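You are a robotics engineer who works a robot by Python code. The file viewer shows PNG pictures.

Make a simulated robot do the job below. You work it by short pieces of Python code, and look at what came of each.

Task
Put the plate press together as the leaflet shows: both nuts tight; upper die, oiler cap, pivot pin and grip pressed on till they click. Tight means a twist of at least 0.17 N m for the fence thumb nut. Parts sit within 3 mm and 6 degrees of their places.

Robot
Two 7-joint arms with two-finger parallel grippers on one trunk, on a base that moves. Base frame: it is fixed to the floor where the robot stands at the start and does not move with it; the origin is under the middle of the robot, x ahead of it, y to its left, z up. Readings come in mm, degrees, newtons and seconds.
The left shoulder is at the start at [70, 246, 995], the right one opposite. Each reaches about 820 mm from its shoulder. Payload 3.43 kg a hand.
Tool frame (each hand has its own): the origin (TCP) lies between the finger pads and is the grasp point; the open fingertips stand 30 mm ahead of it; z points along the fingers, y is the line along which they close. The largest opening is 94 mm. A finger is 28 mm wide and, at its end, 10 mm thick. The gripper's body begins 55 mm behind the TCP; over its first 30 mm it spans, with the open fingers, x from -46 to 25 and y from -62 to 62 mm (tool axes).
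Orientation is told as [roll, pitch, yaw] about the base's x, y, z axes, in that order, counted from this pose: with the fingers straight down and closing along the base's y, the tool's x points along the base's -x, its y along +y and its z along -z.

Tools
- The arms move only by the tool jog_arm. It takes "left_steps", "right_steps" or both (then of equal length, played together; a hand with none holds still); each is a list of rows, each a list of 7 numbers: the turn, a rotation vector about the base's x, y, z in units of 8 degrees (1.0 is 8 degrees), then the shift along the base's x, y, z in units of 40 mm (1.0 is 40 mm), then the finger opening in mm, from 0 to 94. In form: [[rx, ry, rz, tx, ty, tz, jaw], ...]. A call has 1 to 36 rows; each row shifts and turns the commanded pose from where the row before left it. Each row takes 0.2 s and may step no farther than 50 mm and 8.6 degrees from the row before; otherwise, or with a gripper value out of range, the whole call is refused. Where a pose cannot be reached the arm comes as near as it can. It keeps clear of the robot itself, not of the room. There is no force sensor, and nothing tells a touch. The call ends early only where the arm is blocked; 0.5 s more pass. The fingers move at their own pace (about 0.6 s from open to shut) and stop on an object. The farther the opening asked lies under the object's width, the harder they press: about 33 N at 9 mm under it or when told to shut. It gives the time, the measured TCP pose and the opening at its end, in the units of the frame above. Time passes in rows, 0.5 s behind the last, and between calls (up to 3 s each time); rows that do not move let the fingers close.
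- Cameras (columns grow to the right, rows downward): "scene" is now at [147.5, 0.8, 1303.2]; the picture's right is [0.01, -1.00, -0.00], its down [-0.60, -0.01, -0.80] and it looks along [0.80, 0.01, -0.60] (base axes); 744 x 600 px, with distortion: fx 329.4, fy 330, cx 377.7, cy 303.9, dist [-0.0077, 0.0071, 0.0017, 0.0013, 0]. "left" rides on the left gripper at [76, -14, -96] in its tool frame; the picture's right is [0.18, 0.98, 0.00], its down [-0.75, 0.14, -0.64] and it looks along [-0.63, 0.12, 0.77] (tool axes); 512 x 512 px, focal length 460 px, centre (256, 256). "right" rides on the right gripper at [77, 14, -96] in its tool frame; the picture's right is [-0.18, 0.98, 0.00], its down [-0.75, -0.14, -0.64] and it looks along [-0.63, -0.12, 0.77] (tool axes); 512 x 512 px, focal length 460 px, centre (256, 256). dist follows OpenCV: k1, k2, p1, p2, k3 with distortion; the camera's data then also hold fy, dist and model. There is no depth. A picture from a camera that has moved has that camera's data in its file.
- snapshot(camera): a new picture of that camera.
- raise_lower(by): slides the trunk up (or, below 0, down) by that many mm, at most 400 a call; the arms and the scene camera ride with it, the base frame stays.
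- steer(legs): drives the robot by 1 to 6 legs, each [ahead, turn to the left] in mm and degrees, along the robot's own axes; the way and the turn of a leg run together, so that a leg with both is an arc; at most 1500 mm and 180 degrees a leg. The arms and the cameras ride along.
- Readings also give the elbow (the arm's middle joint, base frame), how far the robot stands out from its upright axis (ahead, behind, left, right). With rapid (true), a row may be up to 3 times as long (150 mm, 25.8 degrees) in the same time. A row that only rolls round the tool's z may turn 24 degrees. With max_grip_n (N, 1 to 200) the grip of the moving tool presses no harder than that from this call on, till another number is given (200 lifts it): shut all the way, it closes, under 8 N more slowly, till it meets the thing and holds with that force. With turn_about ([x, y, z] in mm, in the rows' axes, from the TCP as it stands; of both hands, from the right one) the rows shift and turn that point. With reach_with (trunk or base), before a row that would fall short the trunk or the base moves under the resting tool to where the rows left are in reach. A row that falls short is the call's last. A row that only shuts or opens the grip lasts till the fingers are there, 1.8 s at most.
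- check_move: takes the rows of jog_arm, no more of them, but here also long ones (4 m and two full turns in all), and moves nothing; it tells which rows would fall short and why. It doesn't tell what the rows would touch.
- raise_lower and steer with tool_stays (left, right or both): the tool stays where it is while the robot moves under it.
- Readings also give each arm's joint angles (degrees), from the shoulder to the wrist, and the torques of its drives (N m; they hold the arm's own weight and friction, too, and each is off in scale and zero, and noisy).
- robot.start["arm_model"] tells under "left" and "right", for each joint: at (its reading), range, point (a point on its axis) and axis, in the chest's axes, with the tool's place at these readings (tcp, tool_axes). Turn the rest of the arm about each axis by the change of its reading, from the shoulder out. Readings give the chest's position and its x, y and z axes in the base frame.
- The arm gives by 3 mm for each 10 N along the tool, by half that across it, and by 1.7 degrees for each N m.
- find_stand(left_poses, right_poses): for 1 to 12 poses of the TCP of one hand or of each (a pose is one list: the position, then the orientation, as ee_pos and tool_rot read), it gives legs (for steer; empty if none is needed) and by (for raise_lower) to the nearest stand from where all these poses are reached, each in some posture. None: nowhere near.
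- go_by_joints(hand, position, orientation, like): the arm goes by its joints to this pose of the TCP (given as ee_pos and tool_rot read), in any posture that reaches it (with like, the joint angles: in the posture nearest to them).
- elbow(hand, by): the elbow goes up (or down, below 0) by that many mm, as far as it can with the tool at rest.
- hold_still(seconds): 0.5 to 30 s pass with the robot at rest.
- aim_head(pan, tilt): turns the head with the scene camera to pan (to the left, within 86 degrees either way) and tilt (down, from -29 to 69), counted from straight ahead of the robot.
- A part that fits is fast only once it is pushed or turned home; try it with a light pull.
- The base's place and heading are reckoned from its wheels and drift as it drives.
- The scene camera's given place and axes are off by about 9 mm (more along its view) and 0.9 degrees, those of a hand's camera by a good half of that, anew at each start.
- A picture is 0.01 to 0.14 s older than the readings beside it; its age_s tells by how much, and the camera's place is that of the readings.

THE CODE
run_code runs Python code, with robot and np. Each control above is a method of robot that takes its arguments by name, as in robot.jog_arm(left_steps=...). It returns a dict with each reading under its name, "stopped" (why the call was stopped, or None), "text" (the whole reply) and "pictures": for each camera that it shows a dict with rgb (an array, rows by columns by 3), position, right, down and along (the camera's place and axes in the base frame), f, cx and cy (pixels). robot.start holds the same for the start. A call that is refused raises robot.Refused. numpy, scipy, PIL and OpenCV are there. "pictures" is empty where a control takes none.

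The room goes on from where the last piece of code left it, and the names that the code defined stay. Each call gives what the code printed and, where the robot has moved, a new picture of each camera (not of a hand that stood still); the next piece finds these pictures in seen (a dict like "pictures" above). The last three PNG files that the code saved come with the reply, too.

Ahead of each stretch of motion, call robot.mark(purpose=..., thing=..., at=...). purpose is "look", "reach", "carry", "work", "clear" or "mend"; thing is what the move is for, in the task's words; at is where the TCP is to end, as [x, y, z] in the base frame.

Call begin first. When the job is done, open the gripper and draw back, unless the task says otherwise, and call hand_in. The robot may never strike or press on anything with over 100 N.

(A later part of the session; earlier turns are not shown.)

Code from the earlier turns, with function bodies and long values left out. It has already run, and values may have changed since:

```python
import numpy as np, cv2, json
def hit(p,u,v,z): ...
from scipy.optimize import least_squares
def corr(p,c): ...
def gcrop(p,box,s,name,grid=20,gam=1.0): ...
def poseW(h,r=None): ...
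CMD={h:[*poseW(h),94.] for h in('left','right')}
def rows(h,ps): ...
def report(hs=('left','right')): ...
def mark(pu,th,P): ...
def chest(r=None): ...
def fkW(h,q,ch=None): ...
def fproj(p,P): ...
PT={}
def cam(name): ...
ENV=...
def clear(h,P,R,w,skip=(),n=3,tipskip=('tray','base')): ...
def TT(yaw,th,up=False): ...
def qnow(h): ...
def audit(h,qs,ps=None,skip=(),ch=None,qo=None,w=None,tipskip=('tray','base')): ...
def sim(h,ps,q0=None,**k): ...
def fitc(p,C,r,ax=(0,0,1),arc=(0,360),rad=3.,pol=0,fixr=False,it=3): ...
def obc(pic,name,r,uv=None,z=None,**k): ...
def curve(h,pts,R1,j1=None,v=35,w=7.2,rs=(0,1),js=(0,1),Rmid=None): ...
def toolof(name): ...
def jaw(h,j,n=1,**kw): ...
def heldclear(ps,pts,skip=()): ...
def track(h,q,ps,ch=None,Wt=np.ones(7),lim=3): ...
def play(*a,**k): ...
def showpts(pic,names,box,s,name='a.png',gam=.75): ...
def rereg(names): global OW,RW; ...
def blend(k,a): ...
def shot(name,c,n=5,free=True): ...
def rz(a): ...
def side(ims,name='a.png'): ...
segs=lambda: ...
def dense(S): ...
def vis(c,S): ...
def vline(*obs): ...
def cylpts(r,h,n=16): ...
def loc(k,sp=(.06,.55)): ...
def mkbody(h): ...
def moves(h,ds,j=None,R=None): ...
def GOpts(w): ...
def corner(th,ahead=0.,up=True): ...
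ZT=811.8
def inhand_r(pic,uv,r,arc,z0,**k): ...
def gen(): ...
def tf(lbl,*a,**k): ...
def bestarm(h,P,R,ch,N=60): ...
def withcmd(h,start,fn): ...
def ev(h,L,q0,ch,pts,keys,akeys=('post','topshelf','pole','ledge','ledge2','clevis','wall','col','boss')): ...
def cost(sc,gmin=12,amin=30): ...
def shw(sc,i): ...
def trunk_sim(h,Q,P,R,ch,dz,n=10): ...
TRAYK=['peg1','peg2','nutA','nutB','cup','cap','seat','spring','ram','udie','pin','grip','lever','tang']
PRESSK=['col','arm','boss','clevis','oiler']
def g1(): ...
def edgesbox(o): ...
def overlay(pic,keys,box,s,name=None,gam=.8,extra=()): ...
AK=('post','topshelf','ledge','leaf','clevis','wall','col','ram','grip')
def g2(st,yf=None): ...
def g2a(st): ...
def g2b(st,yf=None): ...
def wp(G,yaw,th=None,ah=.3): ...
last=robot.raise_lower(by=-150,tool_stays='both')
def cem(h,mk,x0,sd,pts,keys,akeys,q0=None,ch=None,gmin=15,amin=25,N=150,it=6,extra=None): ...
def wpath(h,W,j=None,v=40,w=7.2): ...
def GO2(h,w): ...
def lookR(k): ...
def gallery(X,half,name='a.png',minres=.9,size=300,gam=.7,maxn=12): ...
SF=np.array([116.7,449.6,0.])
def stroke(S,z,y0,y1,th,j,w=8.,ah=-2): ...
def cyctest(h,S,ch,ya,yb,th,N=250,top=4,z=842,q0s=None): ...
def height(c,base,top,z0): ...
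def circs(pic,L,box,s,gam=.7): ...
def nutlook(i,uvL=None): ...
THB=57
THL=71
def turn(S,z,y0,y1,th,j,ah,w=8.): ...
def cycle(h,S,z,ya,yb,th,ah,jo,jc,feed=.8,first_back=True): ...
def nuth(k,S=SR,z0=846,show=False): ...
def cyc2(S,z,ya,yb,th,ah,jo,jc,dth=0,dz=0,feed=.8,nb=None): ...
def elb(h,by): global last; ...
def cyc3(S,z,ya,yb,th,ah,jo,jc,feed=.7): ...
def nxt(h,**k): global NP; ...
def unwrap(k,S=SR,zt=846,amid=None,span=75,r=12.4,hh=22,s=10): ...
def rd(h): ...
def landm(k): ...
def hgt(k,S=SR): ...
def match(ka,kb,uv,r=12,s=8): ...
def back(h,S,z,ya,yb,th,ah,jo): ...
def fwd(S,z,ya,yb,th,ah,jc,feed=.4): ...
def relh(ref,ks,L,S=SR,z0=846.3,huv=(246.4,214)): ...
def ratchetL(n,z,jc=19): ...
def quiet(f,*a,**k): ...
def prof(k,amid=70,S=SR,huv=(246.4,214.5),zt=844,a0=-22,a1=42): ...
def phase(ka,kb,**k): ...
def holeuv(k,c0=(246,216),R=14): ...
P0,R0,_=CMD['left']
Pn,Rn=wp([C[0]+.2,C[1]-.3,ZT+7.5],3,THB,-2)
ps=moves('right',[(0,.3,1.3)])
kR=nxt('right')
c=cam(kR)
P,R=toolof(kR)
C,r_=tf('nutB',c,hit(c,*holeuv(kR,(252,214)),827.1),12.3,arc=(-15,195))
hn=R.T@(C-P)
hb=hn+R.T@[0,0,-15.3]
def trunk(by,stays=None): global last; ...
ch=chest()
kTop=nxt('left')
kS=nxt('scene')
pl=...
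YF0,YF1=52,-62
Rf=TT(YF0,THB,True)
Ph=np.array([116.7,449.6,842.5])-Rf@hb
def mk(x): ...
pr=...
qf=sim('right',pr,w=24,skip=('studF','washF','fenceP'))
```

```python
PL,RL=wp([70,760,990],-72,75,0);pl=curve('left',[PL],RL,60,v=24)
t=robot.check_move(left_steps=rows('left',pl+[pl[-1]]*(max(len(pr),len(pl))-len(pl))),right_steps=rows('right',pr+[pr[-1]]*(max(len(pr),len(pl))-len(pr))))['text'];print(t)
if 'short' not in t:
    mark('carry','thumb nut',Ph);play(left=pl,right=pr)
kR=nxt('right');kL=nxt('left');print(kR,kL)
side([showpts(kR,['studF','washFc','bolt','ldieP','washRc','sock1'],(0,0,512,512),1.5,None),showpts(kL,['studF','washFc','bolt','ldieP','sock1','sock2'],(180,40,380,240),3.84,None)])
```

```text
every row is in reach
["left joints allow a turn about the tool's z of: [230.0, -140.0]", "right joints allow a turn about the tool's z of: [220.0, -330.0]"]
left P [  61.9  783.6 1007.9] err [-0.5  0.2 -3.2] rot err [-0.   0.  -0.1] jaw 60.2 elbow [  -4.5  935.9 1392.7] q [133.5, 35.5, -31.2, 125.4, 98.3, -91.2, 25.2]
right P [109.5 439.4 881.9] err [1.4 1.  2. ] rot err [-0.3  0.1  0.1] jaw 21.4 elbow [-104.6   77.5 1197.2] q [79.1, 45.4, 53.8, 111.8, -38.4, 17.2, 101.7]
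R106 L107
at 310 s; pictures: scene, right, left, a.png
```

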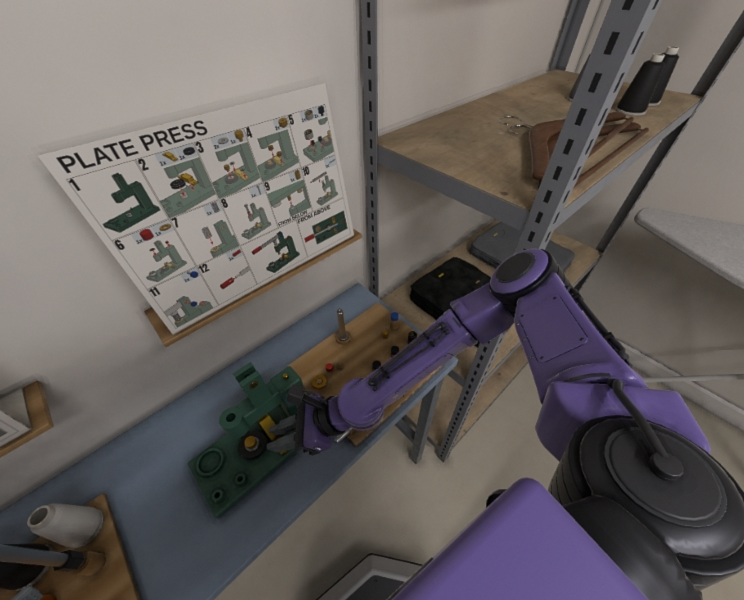

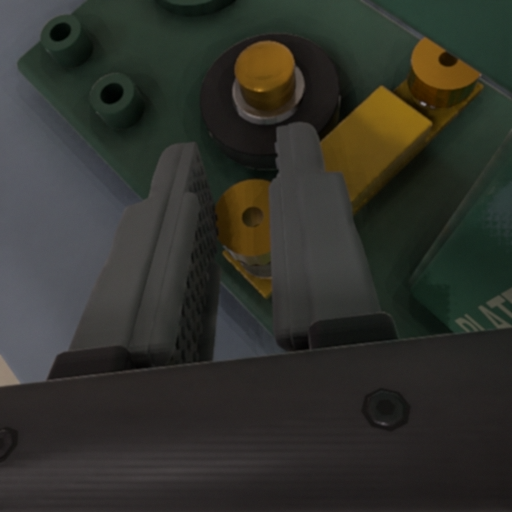

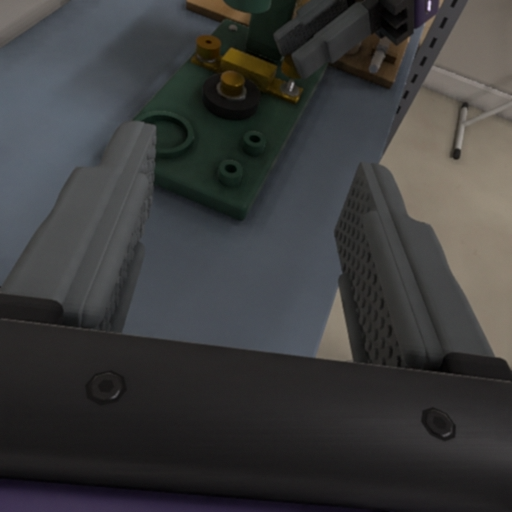

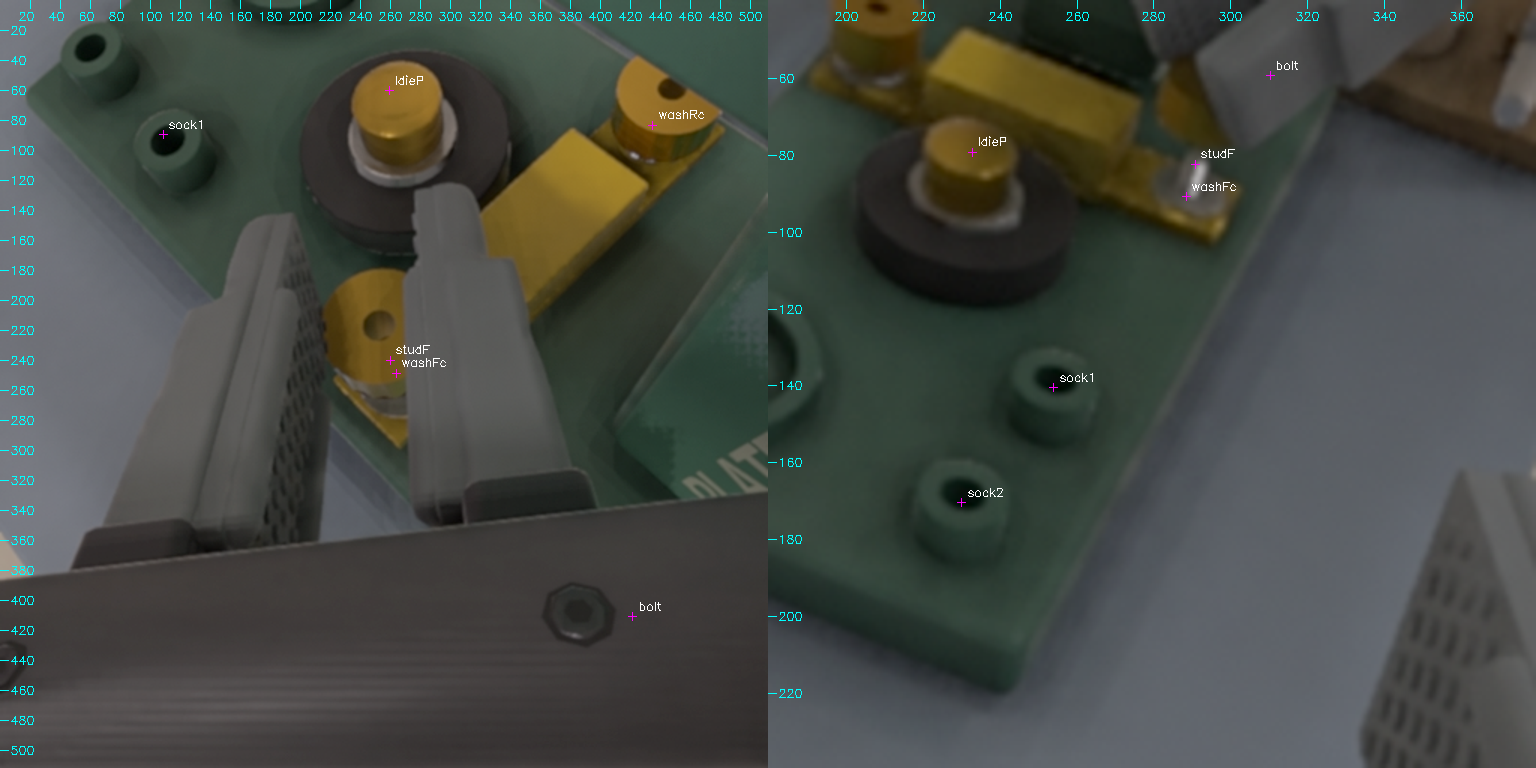

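```python
PT['nutRc']=np.array([208.7,449.4,842.6])
def locF(k,u1=None,u2=None,u3=None):
    c=cam(k)
    for n,r,uv in(('sock1',5.1,u1),('sock2',5.1,u2),('nutRc',3.2,u3)):
        p=fproj(c,PT[n])[0]
        if (p>6).all() and (p<505).all(): obc(k,n,r,uv=uv,rad=5 if uv is None else 3,pol=1,it=5)
    loc(k);c=cam(k);P,R=toolof(k);C,r_=tf('hole',c,P+R@hn,3.25,rad=2);print('top',C,'bottom',C+R@(hb-hn));return C
C=locF(kR,(111,93),(60,31),(447,59))
side([circs(kR,[(PT['washFc'],10.15),(C,12.3),(C-[0,0,10.5],12.3)],(200,170,320,300),6),circs(kL,[(PT['washFc'],10.15),(C,12.3),(C-[0,0,10.5],12.3),(PT['sock1'],5.1)],(245,45,325,150),7.4)])
```

```text
R106 sock1 [111.3  93.1] [118.7 543.2 833.6] r 5.07 res 0.03
R106 sock2 [59.8 31.6] [122.9 588.1 833.6] r 5.03 res 0.0
R106 nutRc [447.5  58.7] [208.5 447.6 842.6] r 3.13 res 0.02
R106 shift [-1.2 -1.3  0.2] res [ 0.  -0.4  0.1 -0.4 -0.2  0.5]
hole [117.6 450.8 859.7] 3.29 0.01 [252.2 216.5]
top [117.6 450.8 859.7] bottom [117.6 450.7 844.4]
at 310 s; pictures: a.png
```

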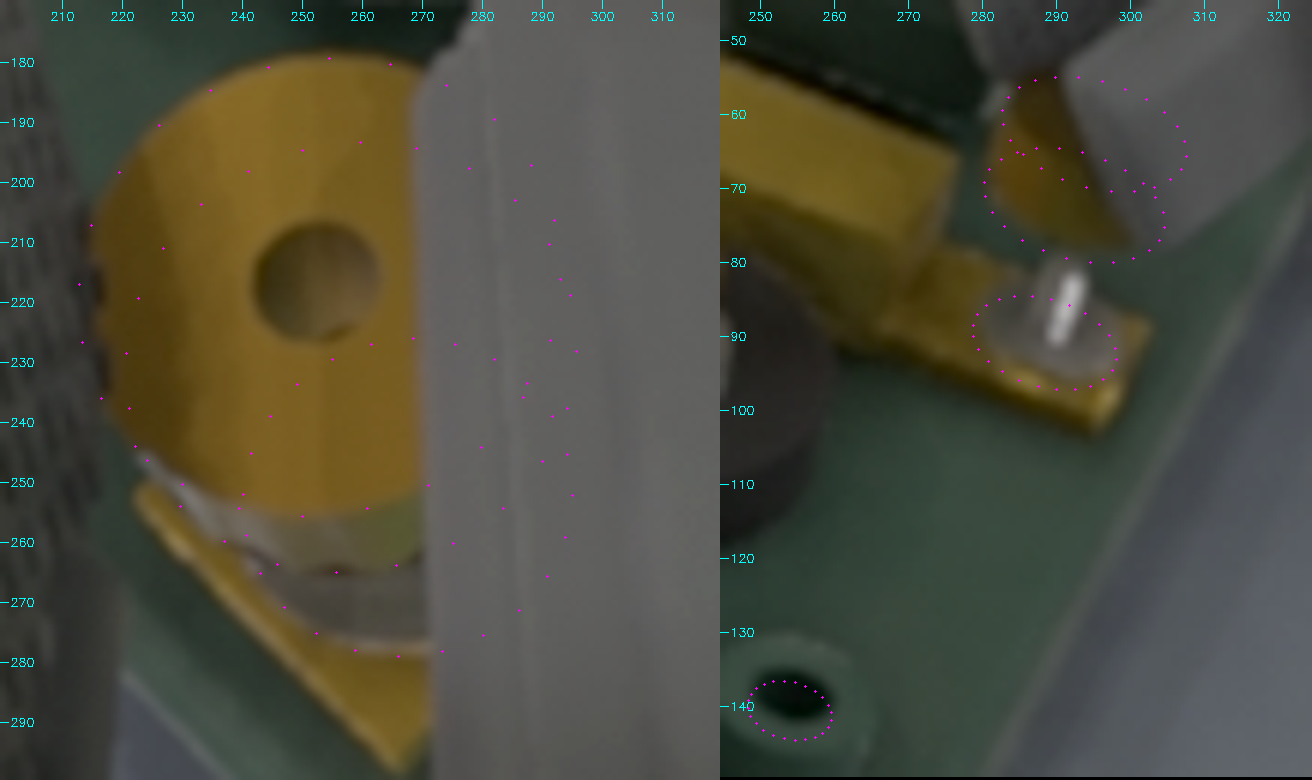

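```python
play(right=moves('right',[(-.5,-.7,-2.7),(-.5,-.7,-5)]));kR=nxt('right');C=locF(kR)
side([circs(kR,[(PT['washFc'],10.15),(C,12.3),(C-[0,0,10.5],12.3)],(200,170,320,300),6)])
```

```text
["right joints allow a turn about the tool's z of: [220.0, -330.0]"]
right P [109.  439.3 877.6] err [1.4 1.7 2.7] rot err [-0.3 -0.1  0.1] jaw 21.4 elbow [-105.    78.4 1188.8] q [77.8, 45.6, 54.5, 111.3, -39.4, 16.9, 101.8]
R108 sock1 [106.5  83.2] [119.5 543.8 833.6] r 5.06 res 0.0
R108 sock2 [54.3 21.1] [123.6 588.7 833.6] r 5.03 res 0.03
R108 nutRc [450.6  46.2] [209.2 448.3 842.6] r 3.17 res 0.02
R108 shift [-1.2 -0.4 -0.1] res [-0.1 -0.3  0.  -0.4 -0.1  0.7]
hole [116.8 450.  854.7] 3.29 0.03 [252.2 216.5]
top [116.8 450.  854.7] bottom [116.8 449.9 839.4]
at 311 s; pictures: scene, right, a.png
```

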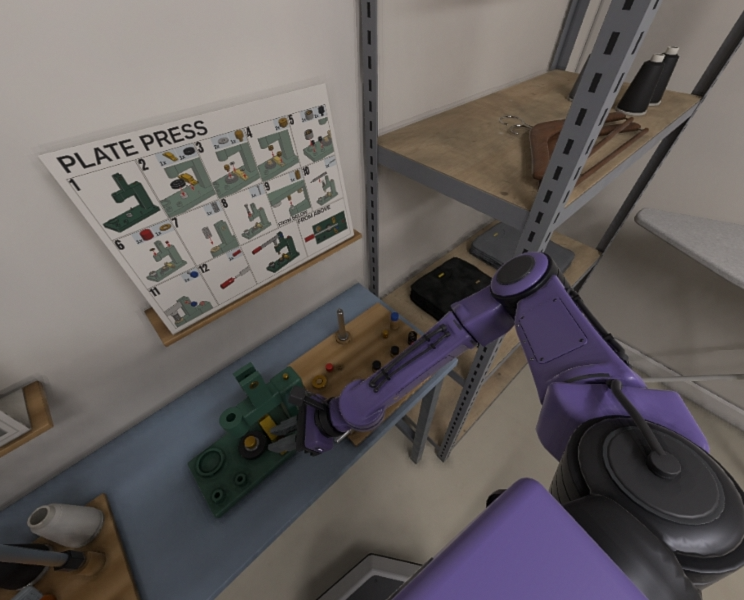

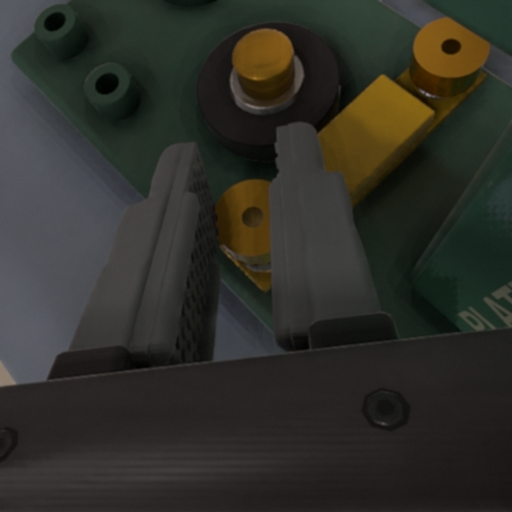

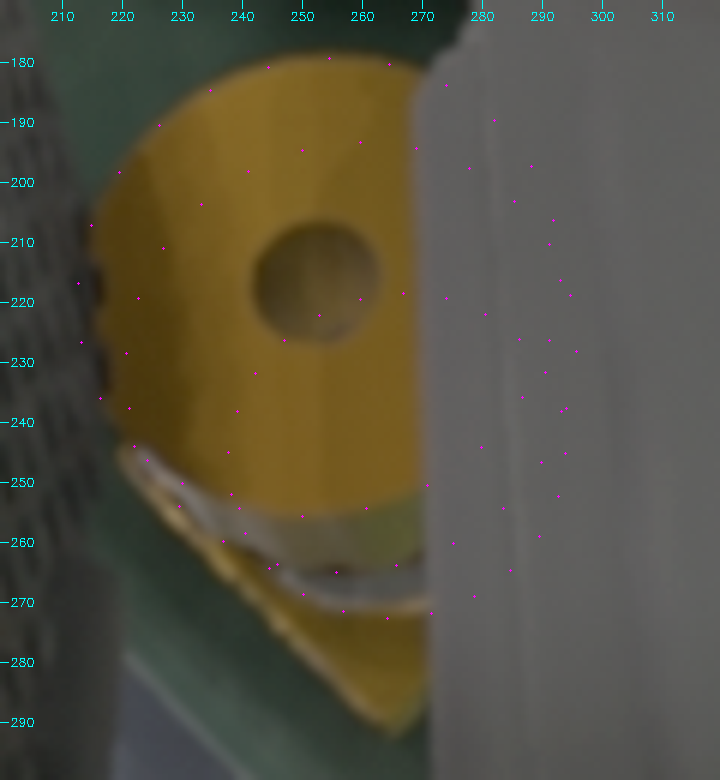

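```python
play(right=moves('right',[(0,-.1,-2),(0,-.1,-4),(0,-.1,-6.5),(0,-.1,-9.2)]));kR=nxt('right');C=locF(kR)
side([circs(kR,[(PT['washFc'],10.15),(C,12.3),(C-[0,0,10.5],12.3)],(200,170,320,300),6)]);print(CMD['right'][0]+CMD['right'][1]@hn)
```

```text
["right joints allow a turn about the tool's z of: [220.0, -330.0]"]
right P [107.8 438.3 869.8] err [0.3 0.7 4.1] rot err [-0.3 -0.  -0. ] jaw 21.4 elbow [-109.7   77.7 1183.4] q [75.2, 45.5, 56.2, 109.8, -41.0, 16.4, 102.3]
R109 sock1 [97.3 71. ] [119.2 543.8 833.6] r 5.1 res 0.0
R109 nutRc [455.7  29. ] [209.3 447.7 842.6] r 3.21 res 0.01
R109 shift [-1.4 -0.9  0.7] res [ 0.1 -0.7 -0.3  0.2]
hole [116.4 449.6 847.2] 3.3 0.01 [252.2 216.7]
top [116.4 449.6 847.2] bottom [116.4 449.5 831.9]
[116.2 448.8 843.6]
at 312 s; pictures: scene, right, a.png
```

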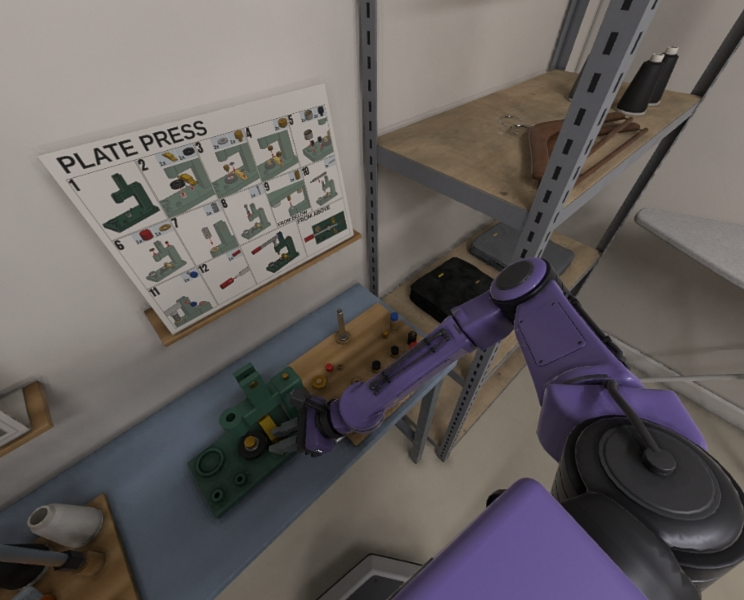

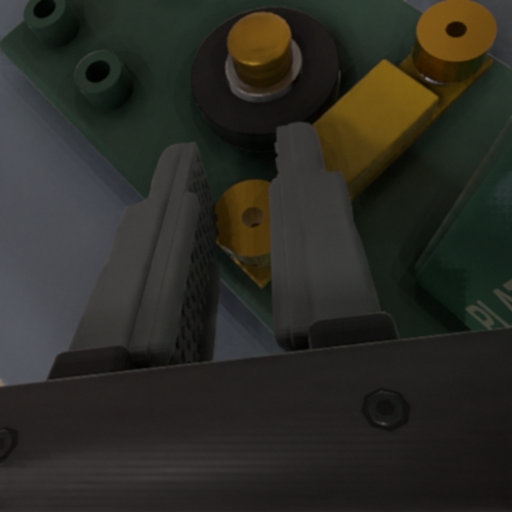

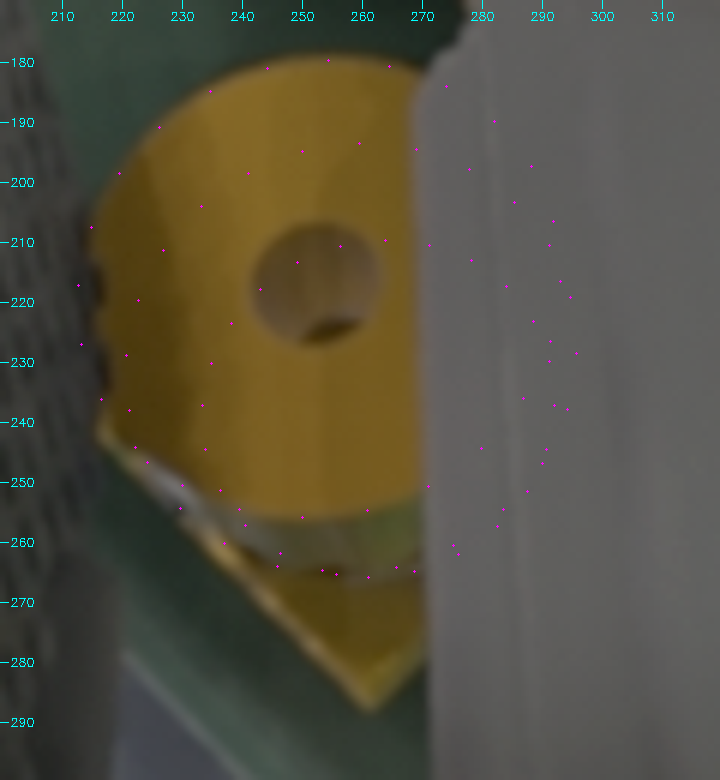

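```python
G=np.array([116.4,449.2,845.0]);ps=[]
for y in np.linspace(YF0,YF1,15)[1:]:
    R_=TT(y,THB,True);ps.append((G-R_@hn,R_,0))
sim('right',ps,w=25,skip=('studF','washF','fenceP'));t=robot.check_move(right_steps=rows('right',ps))['text'];print(t)
if 'short' not in t:
    mark('work','thumb nut',ps[-1][0]);play(right=ps);kR=nxt('right',free=False);print(*rd('right'));c=cam(kR);P,R=toolof(kR);print(P+R@hn)
    showpts(kR,['bolt','nutRc','ldieP'],(0,0,512,512),2)
```

```text
arm [(73, 'post', 0), (75, 'topshelf', 0), (77, 'clevis', 13)] grip [(0.7, 'fenceB*', 12), (12.7, 'boss', 13), (14.4, 'ringP*', 10), (20.0, 'col*', 0)] arms 86 jmargin 13 end q [63, -4, 68, 77, -29, 151, 82]
every row is in reach
["right joints allow a turn about the tool's z of: [110.0, -290.0]"]
right P [111.6 460.2 869.5] err [ 1.9 -1.4  2.4] rot err [-0.3  0.  -0. ] jaw 21.3 elbow [ -29.2  308.1 1118.7] q [64.6, -4.7, 66.7, 76.9, -26.3, 150.8, 82.6]
[-0.3  0.  -0. ] [ 8.1 -3.8  8.7  1.8  0.2 -0.1  0. ]
[117.5 447.9 846.9]
at 315 s; pictures: scene, right, a.png
```

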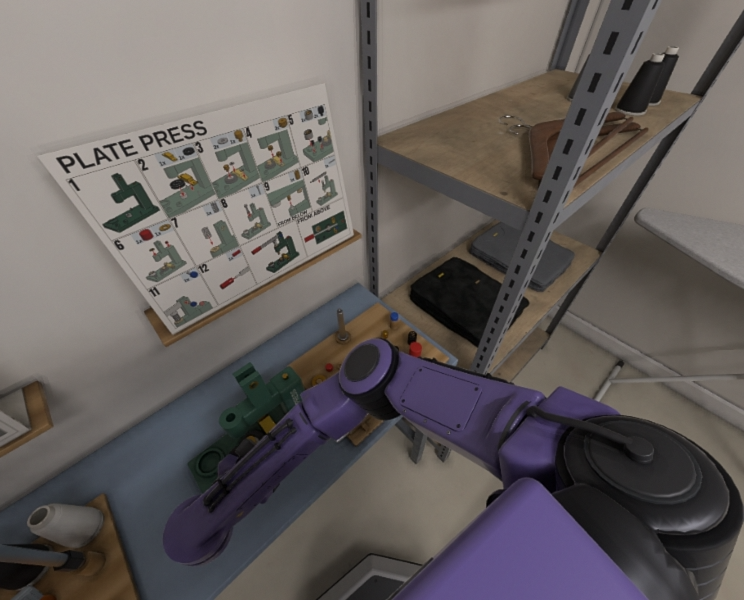

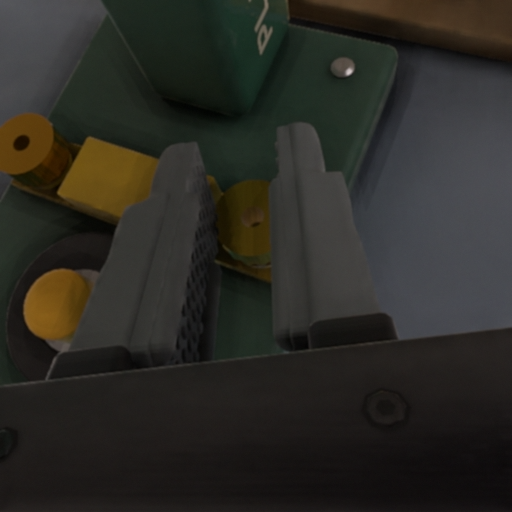

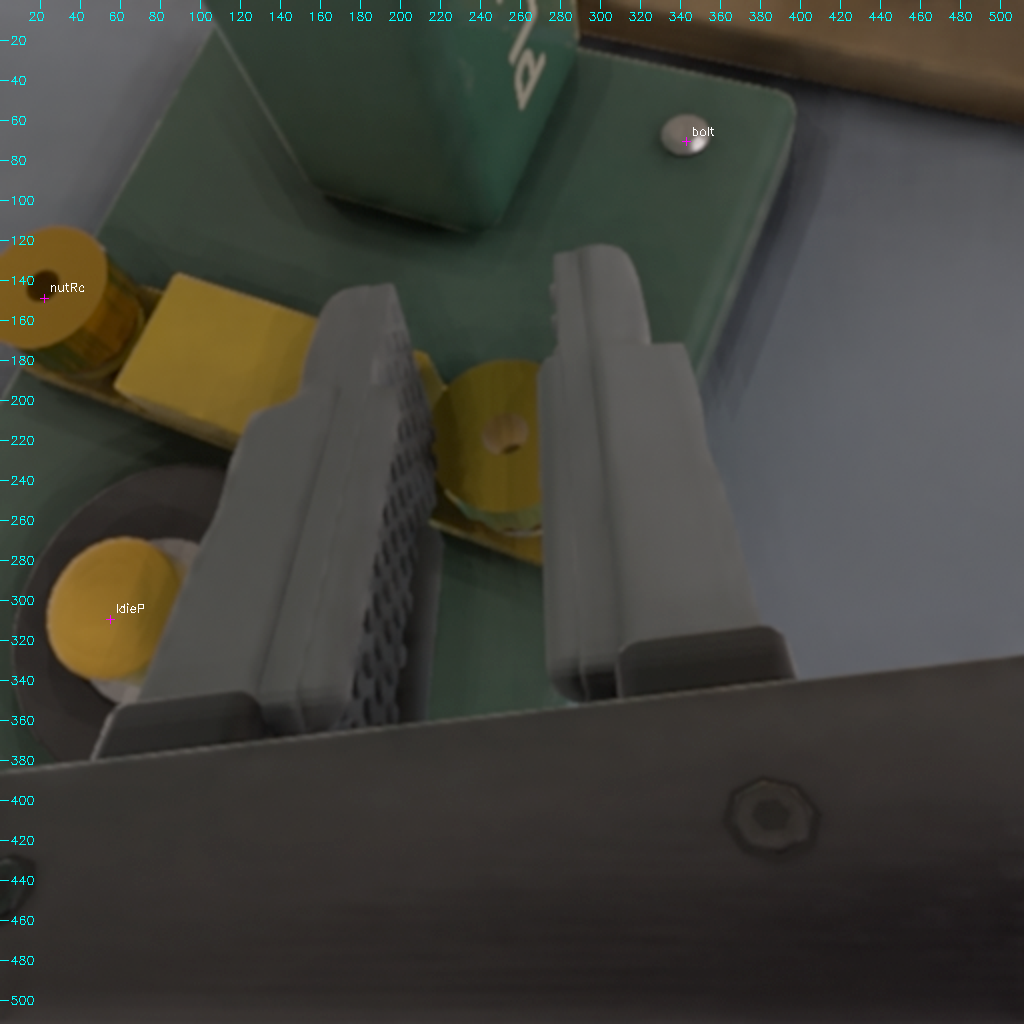

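```python
kA=kR;jaw('right',31);kR=nxt('right')
def locF2(k):
    obc(k,'bolt',4.5,rad=5,it=5);obc(k,'nutRc',3.2,uv=(21.5,142.5),rad=4,pol=1,it=5);loc(k);c=cam(k);P,R=toolof(k);C,r_=tf('hole',c,hit(c,*holeuv(k,(252,216)),846.7) if False else np.array([116.7,449.6,846.7]),3.25,rad=3)
    print('tool point',(P+R@hn).round(1),'cmd',(CMD['right'][0]+CMD['right'][1]@hn).round(1))
locF2(kA);locF2(kR)
side([gcrop(cam(k),(200,170,320,300),6,None,10,.7) for k in(kA,kR)])
```

```text
["right joints allow a turn about the tool's z of: [110.0, -290.0]"]
right P [109.9 463.5 867.3] err [0.2 1.8 0.2] rot err [0.  0.4 0. ] jaw 31.3 elbow [ -31.9  308.5 1120.2] q [64.4, -4.6, 67.0, 76.9, -26.1, 150.7, 82.6]
R110 bolt [342.2  66.7] [115.2 372.1 823.2] r 4.48 res 0.02
R110 nutRc [ 21.  142.4] [210.3 447.3 842.6] r 3.19 res 0.0
R110 shift [0.2 1.6 0. ] res [-0.  -0.5  0.1  1.5]
hole [116.9 449.3 846.7] 3.54 0.16 [251.7 216. ]
tool point [116.8 449.2 846.4] cmd [116.4 449.2 845. ]
R111 bolt [341.1  60.3] [114.7 373.  823.2] r 4.47 res 0.01
R111 nutRc [ 23.  142.9] [206.  449.8 842.6] r 3.77 res 0.0
R111 shift [-0.5  0.  -2.2] res [ 0.3  3.6 -0.6 -1.2]
hole [117.7 448.6 846.7] 3.47 0.12 [250.5 210.3]
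tool point [116.3 450.5 847.5] cmd [116.4 449.2 845. ]
at 316 s; pictures: scene, right, a.png
```

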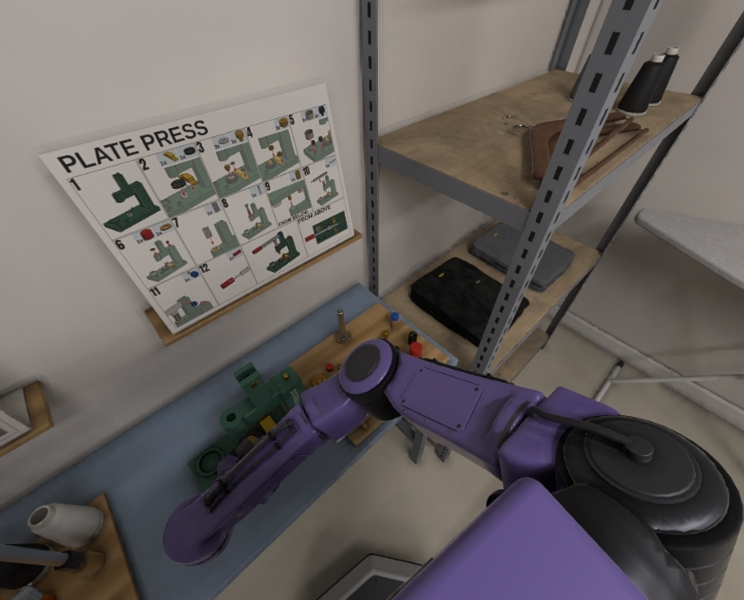

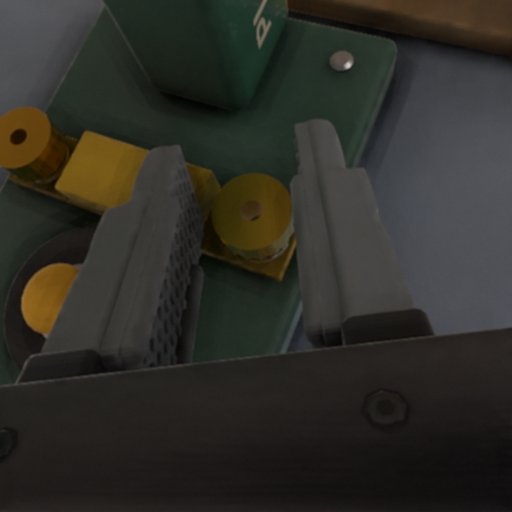

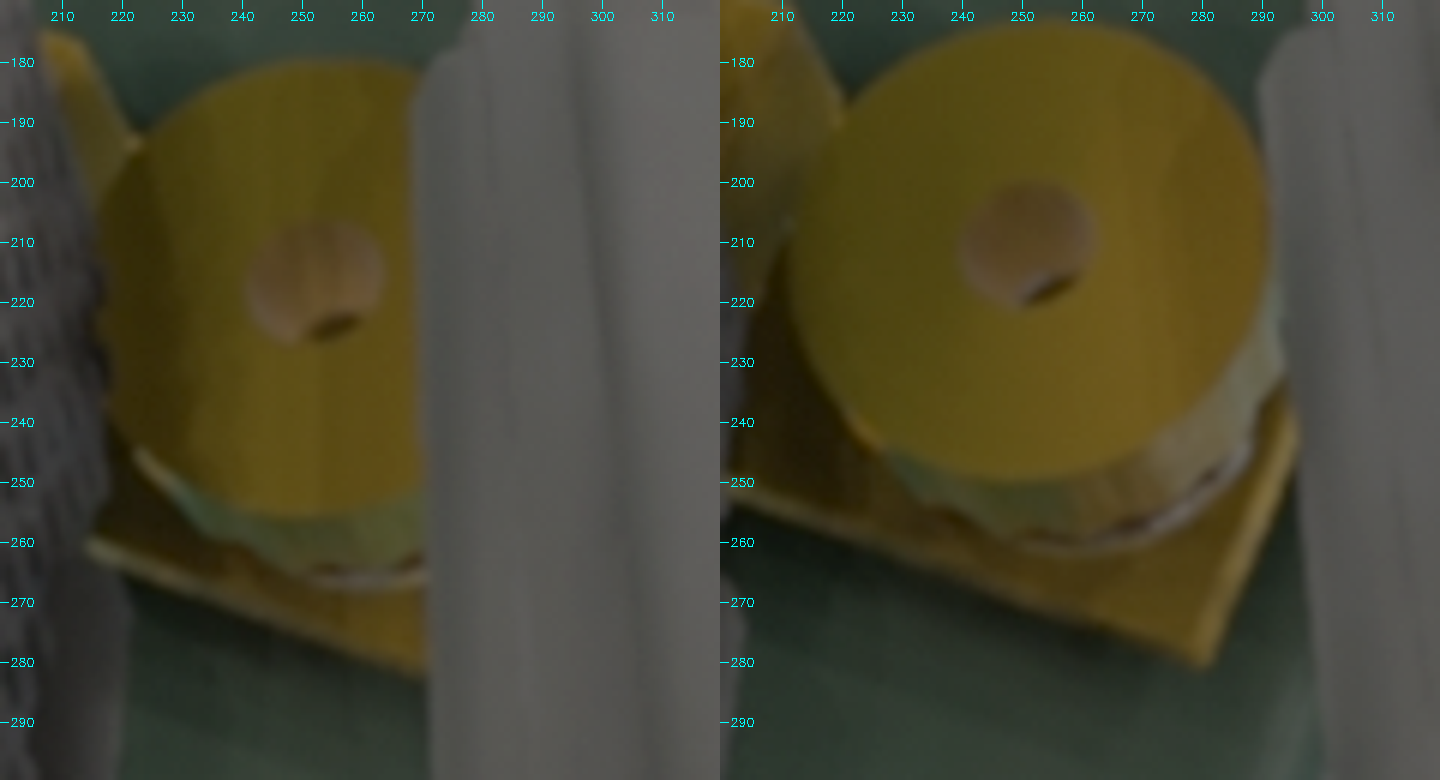

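```python
THF=62
def fpose(y,z=840.4,th=None,ah=-2):
    s=(YF0-y)/(YF0-YF1);return wp([116.4+.4*s,449.1-.7*s,z-1.8+1.3*s],y,th or THF,ah)
def fseq(y0,y1,j,z=840.4,w=8.3,**k): n=int(np.ceil(abs(y1-y0)/w));return [(*fpose(y,z,**k),j) for y in np.linspace(y0,y1,n+1)[1:]]
def fcycle(z=840.4,jc=18.5,ya=YF0,yb=YF1,yprev=YF1):
    b=fseq(yprev,ya,31.5,z);return b+[b[-1],(*b[-1][:2],jc)]+fseq(ya,yb,jc,z)
b0=[(*fpose(y,840.6,th),31.5) for y,th in zip(np.linspace(YF1,YF0,16)[1:],np.linspace(THB,THF,16)[1:])]
cy_=b0+[b0[-1],(*b0[-1][:2],18.5)]+fseq(YF0,YF1,18.5,840.6)
o=track('right',qnow('right'),cy_+fcycle()*10);QQ=np.array([a[0] for a in o]);print(len(cy_),QQ[len(cy_)-1::30].round(),QQ[14::30].round(),max(a[1] for a in o))
audit('right',list(QQ),[(p[0],p[1],max(p[2],25)) for p in cy_+fcycle()*10],skip=('studF','washF','fenceP'))
```

```text
31 [[ 62.  -7.  66.  73. -37. 158.  76.]
 [ 61.  -7.  66.  73. -39. 159.  74.]
 [ 61.  -6.  67.  73. -41. 160.  73.]
 [ 62.  -7.  66.  73. -38. 159.  75.]
 [ 61.  -6.  67.  73. -40. 160.  73.]
 [ 62.  -7.  66.  73. -38. 159.  75.]
 [ 61.  -6.  67.  73. -40. 160.  73.]
 [ 62.  -7.  66.  73. -37. 158.  75.]
 [ 61.  -6.  67.  73. -39. 159.  74.]
 [ 61.  -6.  67.  73. -41. 160.  72.]
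 [ 61.  -7.  66.  73. -39. 159.  74.]] [[ 74.  46.  54. 108. -70.  21. 127.]
 [ 72.  47.  57. 108. -69.  19. 125.]
 [ 70.  47.  59. 108. -67.  18. 124.]
 [ 68.  48.  61. 108. -66.  17. 122.]
 [ 70.  47.  58. 108. -68.  18. 124.]
 [ 69.  48.  60. 108. -67.  17. 122.]
 [ 71.  47.  58. 108. -68.  18. 124.]
 [ 69.  48.  60. 108. -67.  17. 123.]
 [ 71.  47.  57. 108. -68.  19. 125.]
 [ 69.  47.  59. 108. -67.  17. 123.]
 [ 68.  48.  61. 108. -66.  16. 121.]] 0.09568547408017306
 arm [(64, 'lever', 14), (71, 'post', 14), (73, 'topshelf', 14)] grip [(1.0, 'fenceB*', 14), (11.9, 'ringP*', 33), (12.6, 'lever', 43), (12.8, 'tang', 43)] arms 81 jmargin 4 end q [61, -7, 66, 73, -39, 159, 74]
at 316 s; pictures: none, as the robot has not moved
```

```python
THF=60
b0=[(*fpose(y,840.8,th),31.5) for y,th in zip(np.linspace(YF1,YF0,16)[1:],np.linspace(THB,THF,16)[1:])]
cy_=b0+[b0[-1],(*b0[-1][:2],18.5)]+fseq(YF0,YF1,18.5,840.8)
KF=[]
def runF(ps):
    t=robot.check_move(right_steps=rows('right',ps))['text']
    if 'short' in t or 'postur' in t: print('  stroke NOT RUN',t);return False
    play(right=ps);KF.append(nxt('right',free=False));e,tq=rd('right');print('  stroke',len(KF),e,(poseW('right')[0]-CMD['right'][0]).round(1),last['right_grip_width'],qnow('right').round());return not last['stopped']
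ok=quiet(runF,cy_)
for i in range(4):
    if ok: ok=quiet(runF,fcycle(840.8))
side([gcrop(cam(k),(200,170,300,300),3,None,10,.6) for k in KF])
```

```text
stroke 1 [ 0. -0.  0.] [0.4 1.1 0.3] 23.0 [ 63.  -6.  66.  75. -32. 155.  79.]
  stroke 2 [ 0.   0.2 -0.1] [0.7 0.5 0.3] 21.9 [ 64.  -6.  66.  75. -31. 155.  79.]
  stroke 3 [0.1 0.2 0.2] [0.5 0.7 0.5] 22.7 [ 63.  -6.  66.  75. -33. 155.  78.]
  stroke 4 [0.1 0.1 0. ] [0.3 1.  0.4] 22.0 [ 64.  -6.  66.  75. -31. 154.  80.]
  stroke 5 [-0.1  0.3  0.3] [-0.3  1.   0.3] 22.8 [ 64.  -6.  65.  75. -31. 154.  80.]
at 352 s; pictures: scene, right, a.png
```

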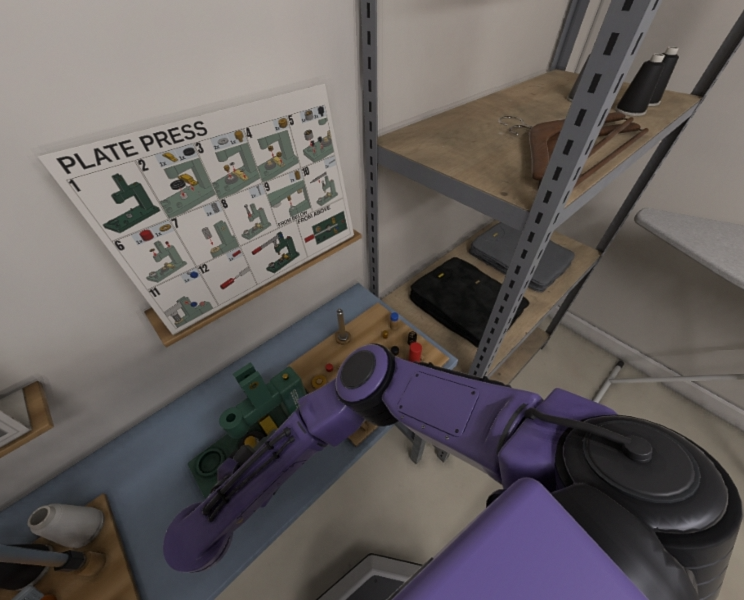

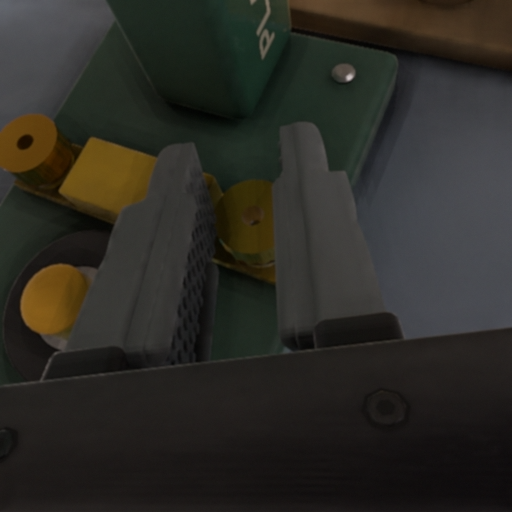

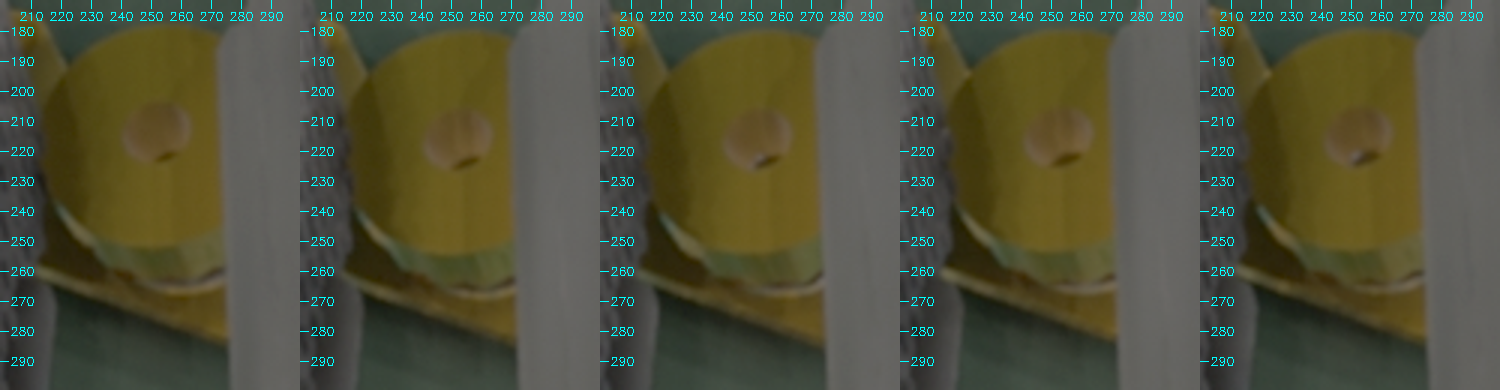

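```python
def relF(ref,ks,L,z0):
    c0_=cam(ref);X=np.array([hit(c0_,int(u),int(v),z) for u,v,z in L])
    for k in ks:
        Uv=np.array([match(ref,k,l[:2]) for l in L]);c=cam(k)
        s=least_squares(lambda x:np.r_[((fproj(corr(c0_,x),X)-Uv)/.15).ravel(),x/([.3]*3+[2]*3)],np.zeros(6),loss='soft_l1');cc=corr(c0_,s.x)
        C,_,_=fitc(c,hit(c,252,215,z0),12.3,rad=4,it=4,arc=[(-80,0),(80,150)],fixr=True);C,r_,_=fitc(c,C,12.3,rad=2,arc=[(-80,0),(80,150)]);uv=fproj(c,C)[0];Hh=hit(cc,*uv,z0)
        if k==ks[0]:H0=Hh
        zs=np.arange(835,852,.01);d=np.linalg.norm(fproj(cc,np.c_[np.full_like(zs,H0[0]),np.full_like(zs,H0[1]),zs])-uv,axis=1);print(k,uv.round(1),'top %.2f'%zs[d.argmin()],'side %.1f'%d.min(),'res',np.abs(s.fun[:-6]*.15).max().round(2),'cam z %.1f'%cc['position'][2],'r %.2f'%r_)
LF=[(343,72,823),(390,54,821),(237,116,821),(168,101,821),(26,141,842.6),(290,32,821)]
relF(KF[0],KF,LF,846.2)
```

```text
R112 [251.5 213.7] top 846.20 side 0.0 res 0.0 cam z 970.7 r 12.34
R113 [252.3 215.8] top 845.91 side 0.1 res 0.73 cam z 971.0 r 12.39
R114 [252.  215.7] top 845.37 side 0.5 res 0.21 cam z 970.8 r 12.35
R115 [252.2 215.2] top 845.04 side 0.5 res 0.23 cam z 970.8 r 12.28
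R116 [252. 215.] top 844.62 side 0.6 res 0.17 cam z 970.4 r 12.29
at 352 s; pictures: none, as the robot has not moved
```

```python
for i in range(4):
    if ok: ok=quiet(runF,fcycle(840.5 if i<2 else 840.2))
relF(KF[0],[KF[0]]+KF[-4:],LF,846.2)
side([gcrop(cam(k),(200,170,300,300),3,None,10,.6) for k in KF[-5:]])
```

```text
stroke 6 [ 0.1  0.3 -0.2] [0.1 0.8 0.2] 21.6 [ 64.  -6.  66.  75. -31. 155.  79.]
  stroke 7 [-0.1  0.4  0.2] [-0.1  0.9  0.4] 23.1 [ 64.  -6.  65.  75. -30. 154.  80.]
  stroke 8 [0.2 0.3 0.1] [0.5 0.3 0.6] 23.0 [ 64.  -6.  66.  75. -30. 154.  80.]
  stroke 9 [ 0.6  0.5 -0.1] [0.6 0.4 0.2] 21.7 [ 63.  -6.  66.  75. -31. 154.  80.]
R112 [251.5 213.7] top 846.20 side 0.0 res 0.0 cam z 970.7 r 12.34
R117 [252.1 215.6] top 844.69 side 0.2 res 0.33 cam z 970.6 r 12.24
R118 [251.8 215.9] top 844.36 side 0.7 res 0.27 cam z 970.6 r 12.22
R119 [252.  216.6] top 844.08 side 0.3 res 0.26 cam z 970.1 r 12.15
R120 [251.9 216. ] top 843.55 side 0.1 res 0.33 cam z 969.4 r 12.14
at 381 s; pictures: scene, a.png
```

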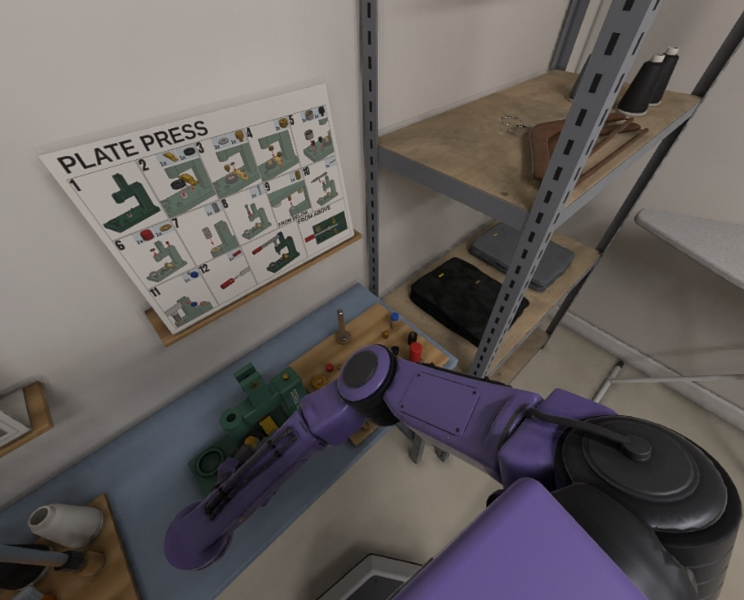

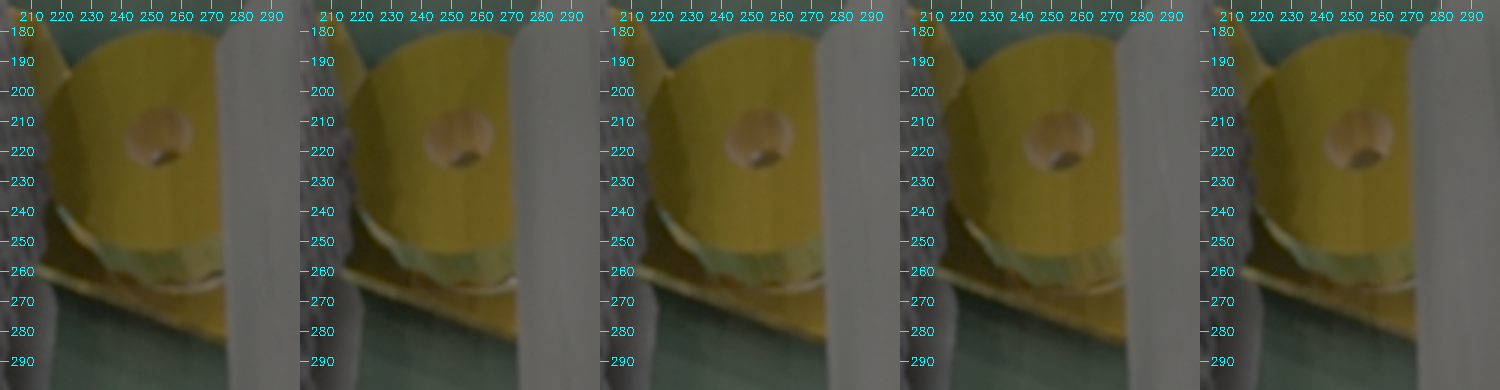

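```python
for i in range(2):
    if ok: ok=quiet(runF,fcycle(840.3))
relF(KF[0],[KF[0]]+KF[-2:],LF,846.2)
for z in(835,836.5,838):
    print(z,[(y,clear('right',*wp([116.7,449.6,z],y,THF,-2),31,('studF','washF','fenceP'),1)[0][0]) for y in(50,45,40,35,30,20,-20,-30,-35,-40,-45,-50)])
```

```text
stroke 10 [0.3 0.4 0.1] [-0.5  1.2  1. ] 21.7 [ 63.  -6.  66.  75. -32. 155.  79.]
  stroke 11 [-0.1  0.2  0.3] [-0.5  1.5  1.7] 22.9 [ 63.  -6.  66.  75. -32. 155.  79.]
R112 [251.5 213.7] top 846.20 side 0.0 res 0.0 cam z 970.7 r 12.34
R121 [252.2 212.5] top 843.43 side 0.2 res 0.42 cam z 970.1 r 12.19
R122 [252.3 216.2] top 843.41 side 0.2 res 0.44 cam z 970.4 r 12.17
835 [(50, -0.2), (45, 1.3), (40, 3.2), (35, 4.5), (30, 5.6), (20, 8.6), (-20, 8.6), (-30, 5.6), (-35, 4.5), (-40, 3.2), (-45, 1.3), (-50, -0.2)]
836.5 [(50, 1.0), (45, 1.8), (40, 3.4), (35, 5.1), (30, 6.5), (20, 9.2), (-20, 9.2), (-30, 6.5), (-35, 5.1), (-40, 3.4), (-45, 1.8), (-50, 1.0)]
838 [(50, 1.0), (45, 3.0), (40, 4.2), (35, 5.7), (30, 7.1), (20, 10.1), (-20, 10.1), (-30, 7.1), (-35, 5.7), (-40, 4.2), (-45, 3.0), (-50, 1.0)]
at 395 s; pictures: scene
```

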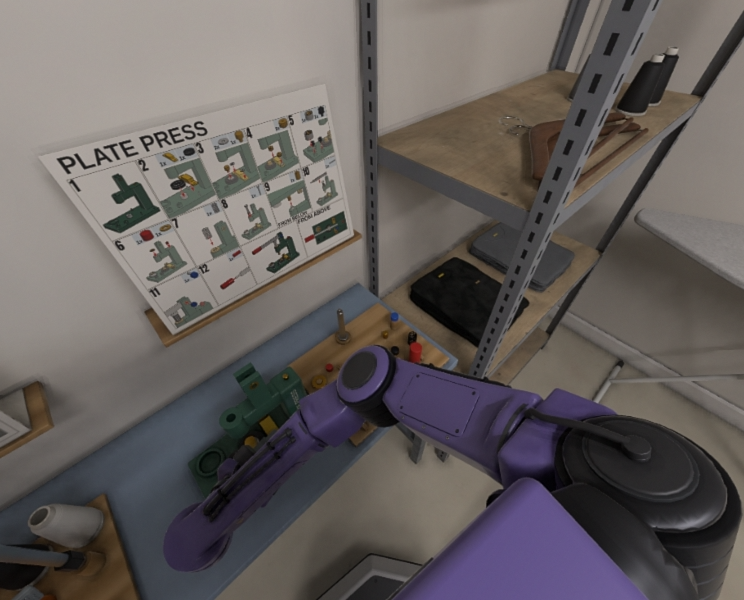

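```python
b=fseq(YF1,-38,31.5,840.6);b+=[(*fpose(y,z),31.5) for y,z in zip(np.linspace(-38,40,11)[1:],np.linspace(840.6,837,11)[1:])]
ps=b+[b[-1],(*b[-1][:2],18)]+fseq(40,0,18,837)
audit('right',[a[0] for a in track('right',qnow('right'),ps)],[(p[0],p[1],max(p[2],25)) for p in ps],skip=('studF','washF','fenceP'))
play(right=ps);print(*rd('right'));kA=nxt('right',free=False);kLa=nxt('left')
play(right=fseq(0,-11.2,18,837));print(*rd('right'));kB=nxt('right',free=False);kLb=nxt('left')
side([gcrop(cam(k),(200,170,300,300),5,None,10,.6) for k in (kA,kB)]+[gcrop(cam(kLb),(180,20,330,130),4,None,10,.6)])
```

```text
arm [(77, 'lever', 12), (77, 'post', 12), (79, 'topshelf', 12)] grip [(1.3, 'fenceB*', 0), (12.0, 'ringP*', 2), (12.5, 'tang', 12), (13.0, 'lever', 12)] arms 96 jmargin 14 end q [65, 26, 58, 112, -42, 96, 86]
["right joints allow a turn about the tool's z of: [140.0, -180.0]"]
right P [101.1 449.9 863.2] err [0.8 1.1 0.7] rot err [-0.1  0.1  0.2] jaw 22.8 elbow [ -63.3  158.8 1127.8] q [65.3, 25.8, 57.9, 111.9, -41.3, 96.2, 86.2]
[-0.1  0.1  0.1] [ 8.1 -1.2  9.6  3.2 -0.8 -0.1  0.1]
["right joints allow a turn about the tool's z of: [110.0, -190.0]"]
right P [101.6 452.2 864.4] err [1.  0.3 1.8] rot err [-0.3  0.3  0. ] jaw 22.8 elbow [ -56.4  187.6 1115.3] q [63.7, 19.6, 60.0, 108.0, -41.2, 111.0, 83.4]
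[-0.3  0.2  0. ] [ 8.8 -1.5 10.9  2.7 -0.9 -0.2  0.1]
at 401 s; pictures: scene, right, a.png
```

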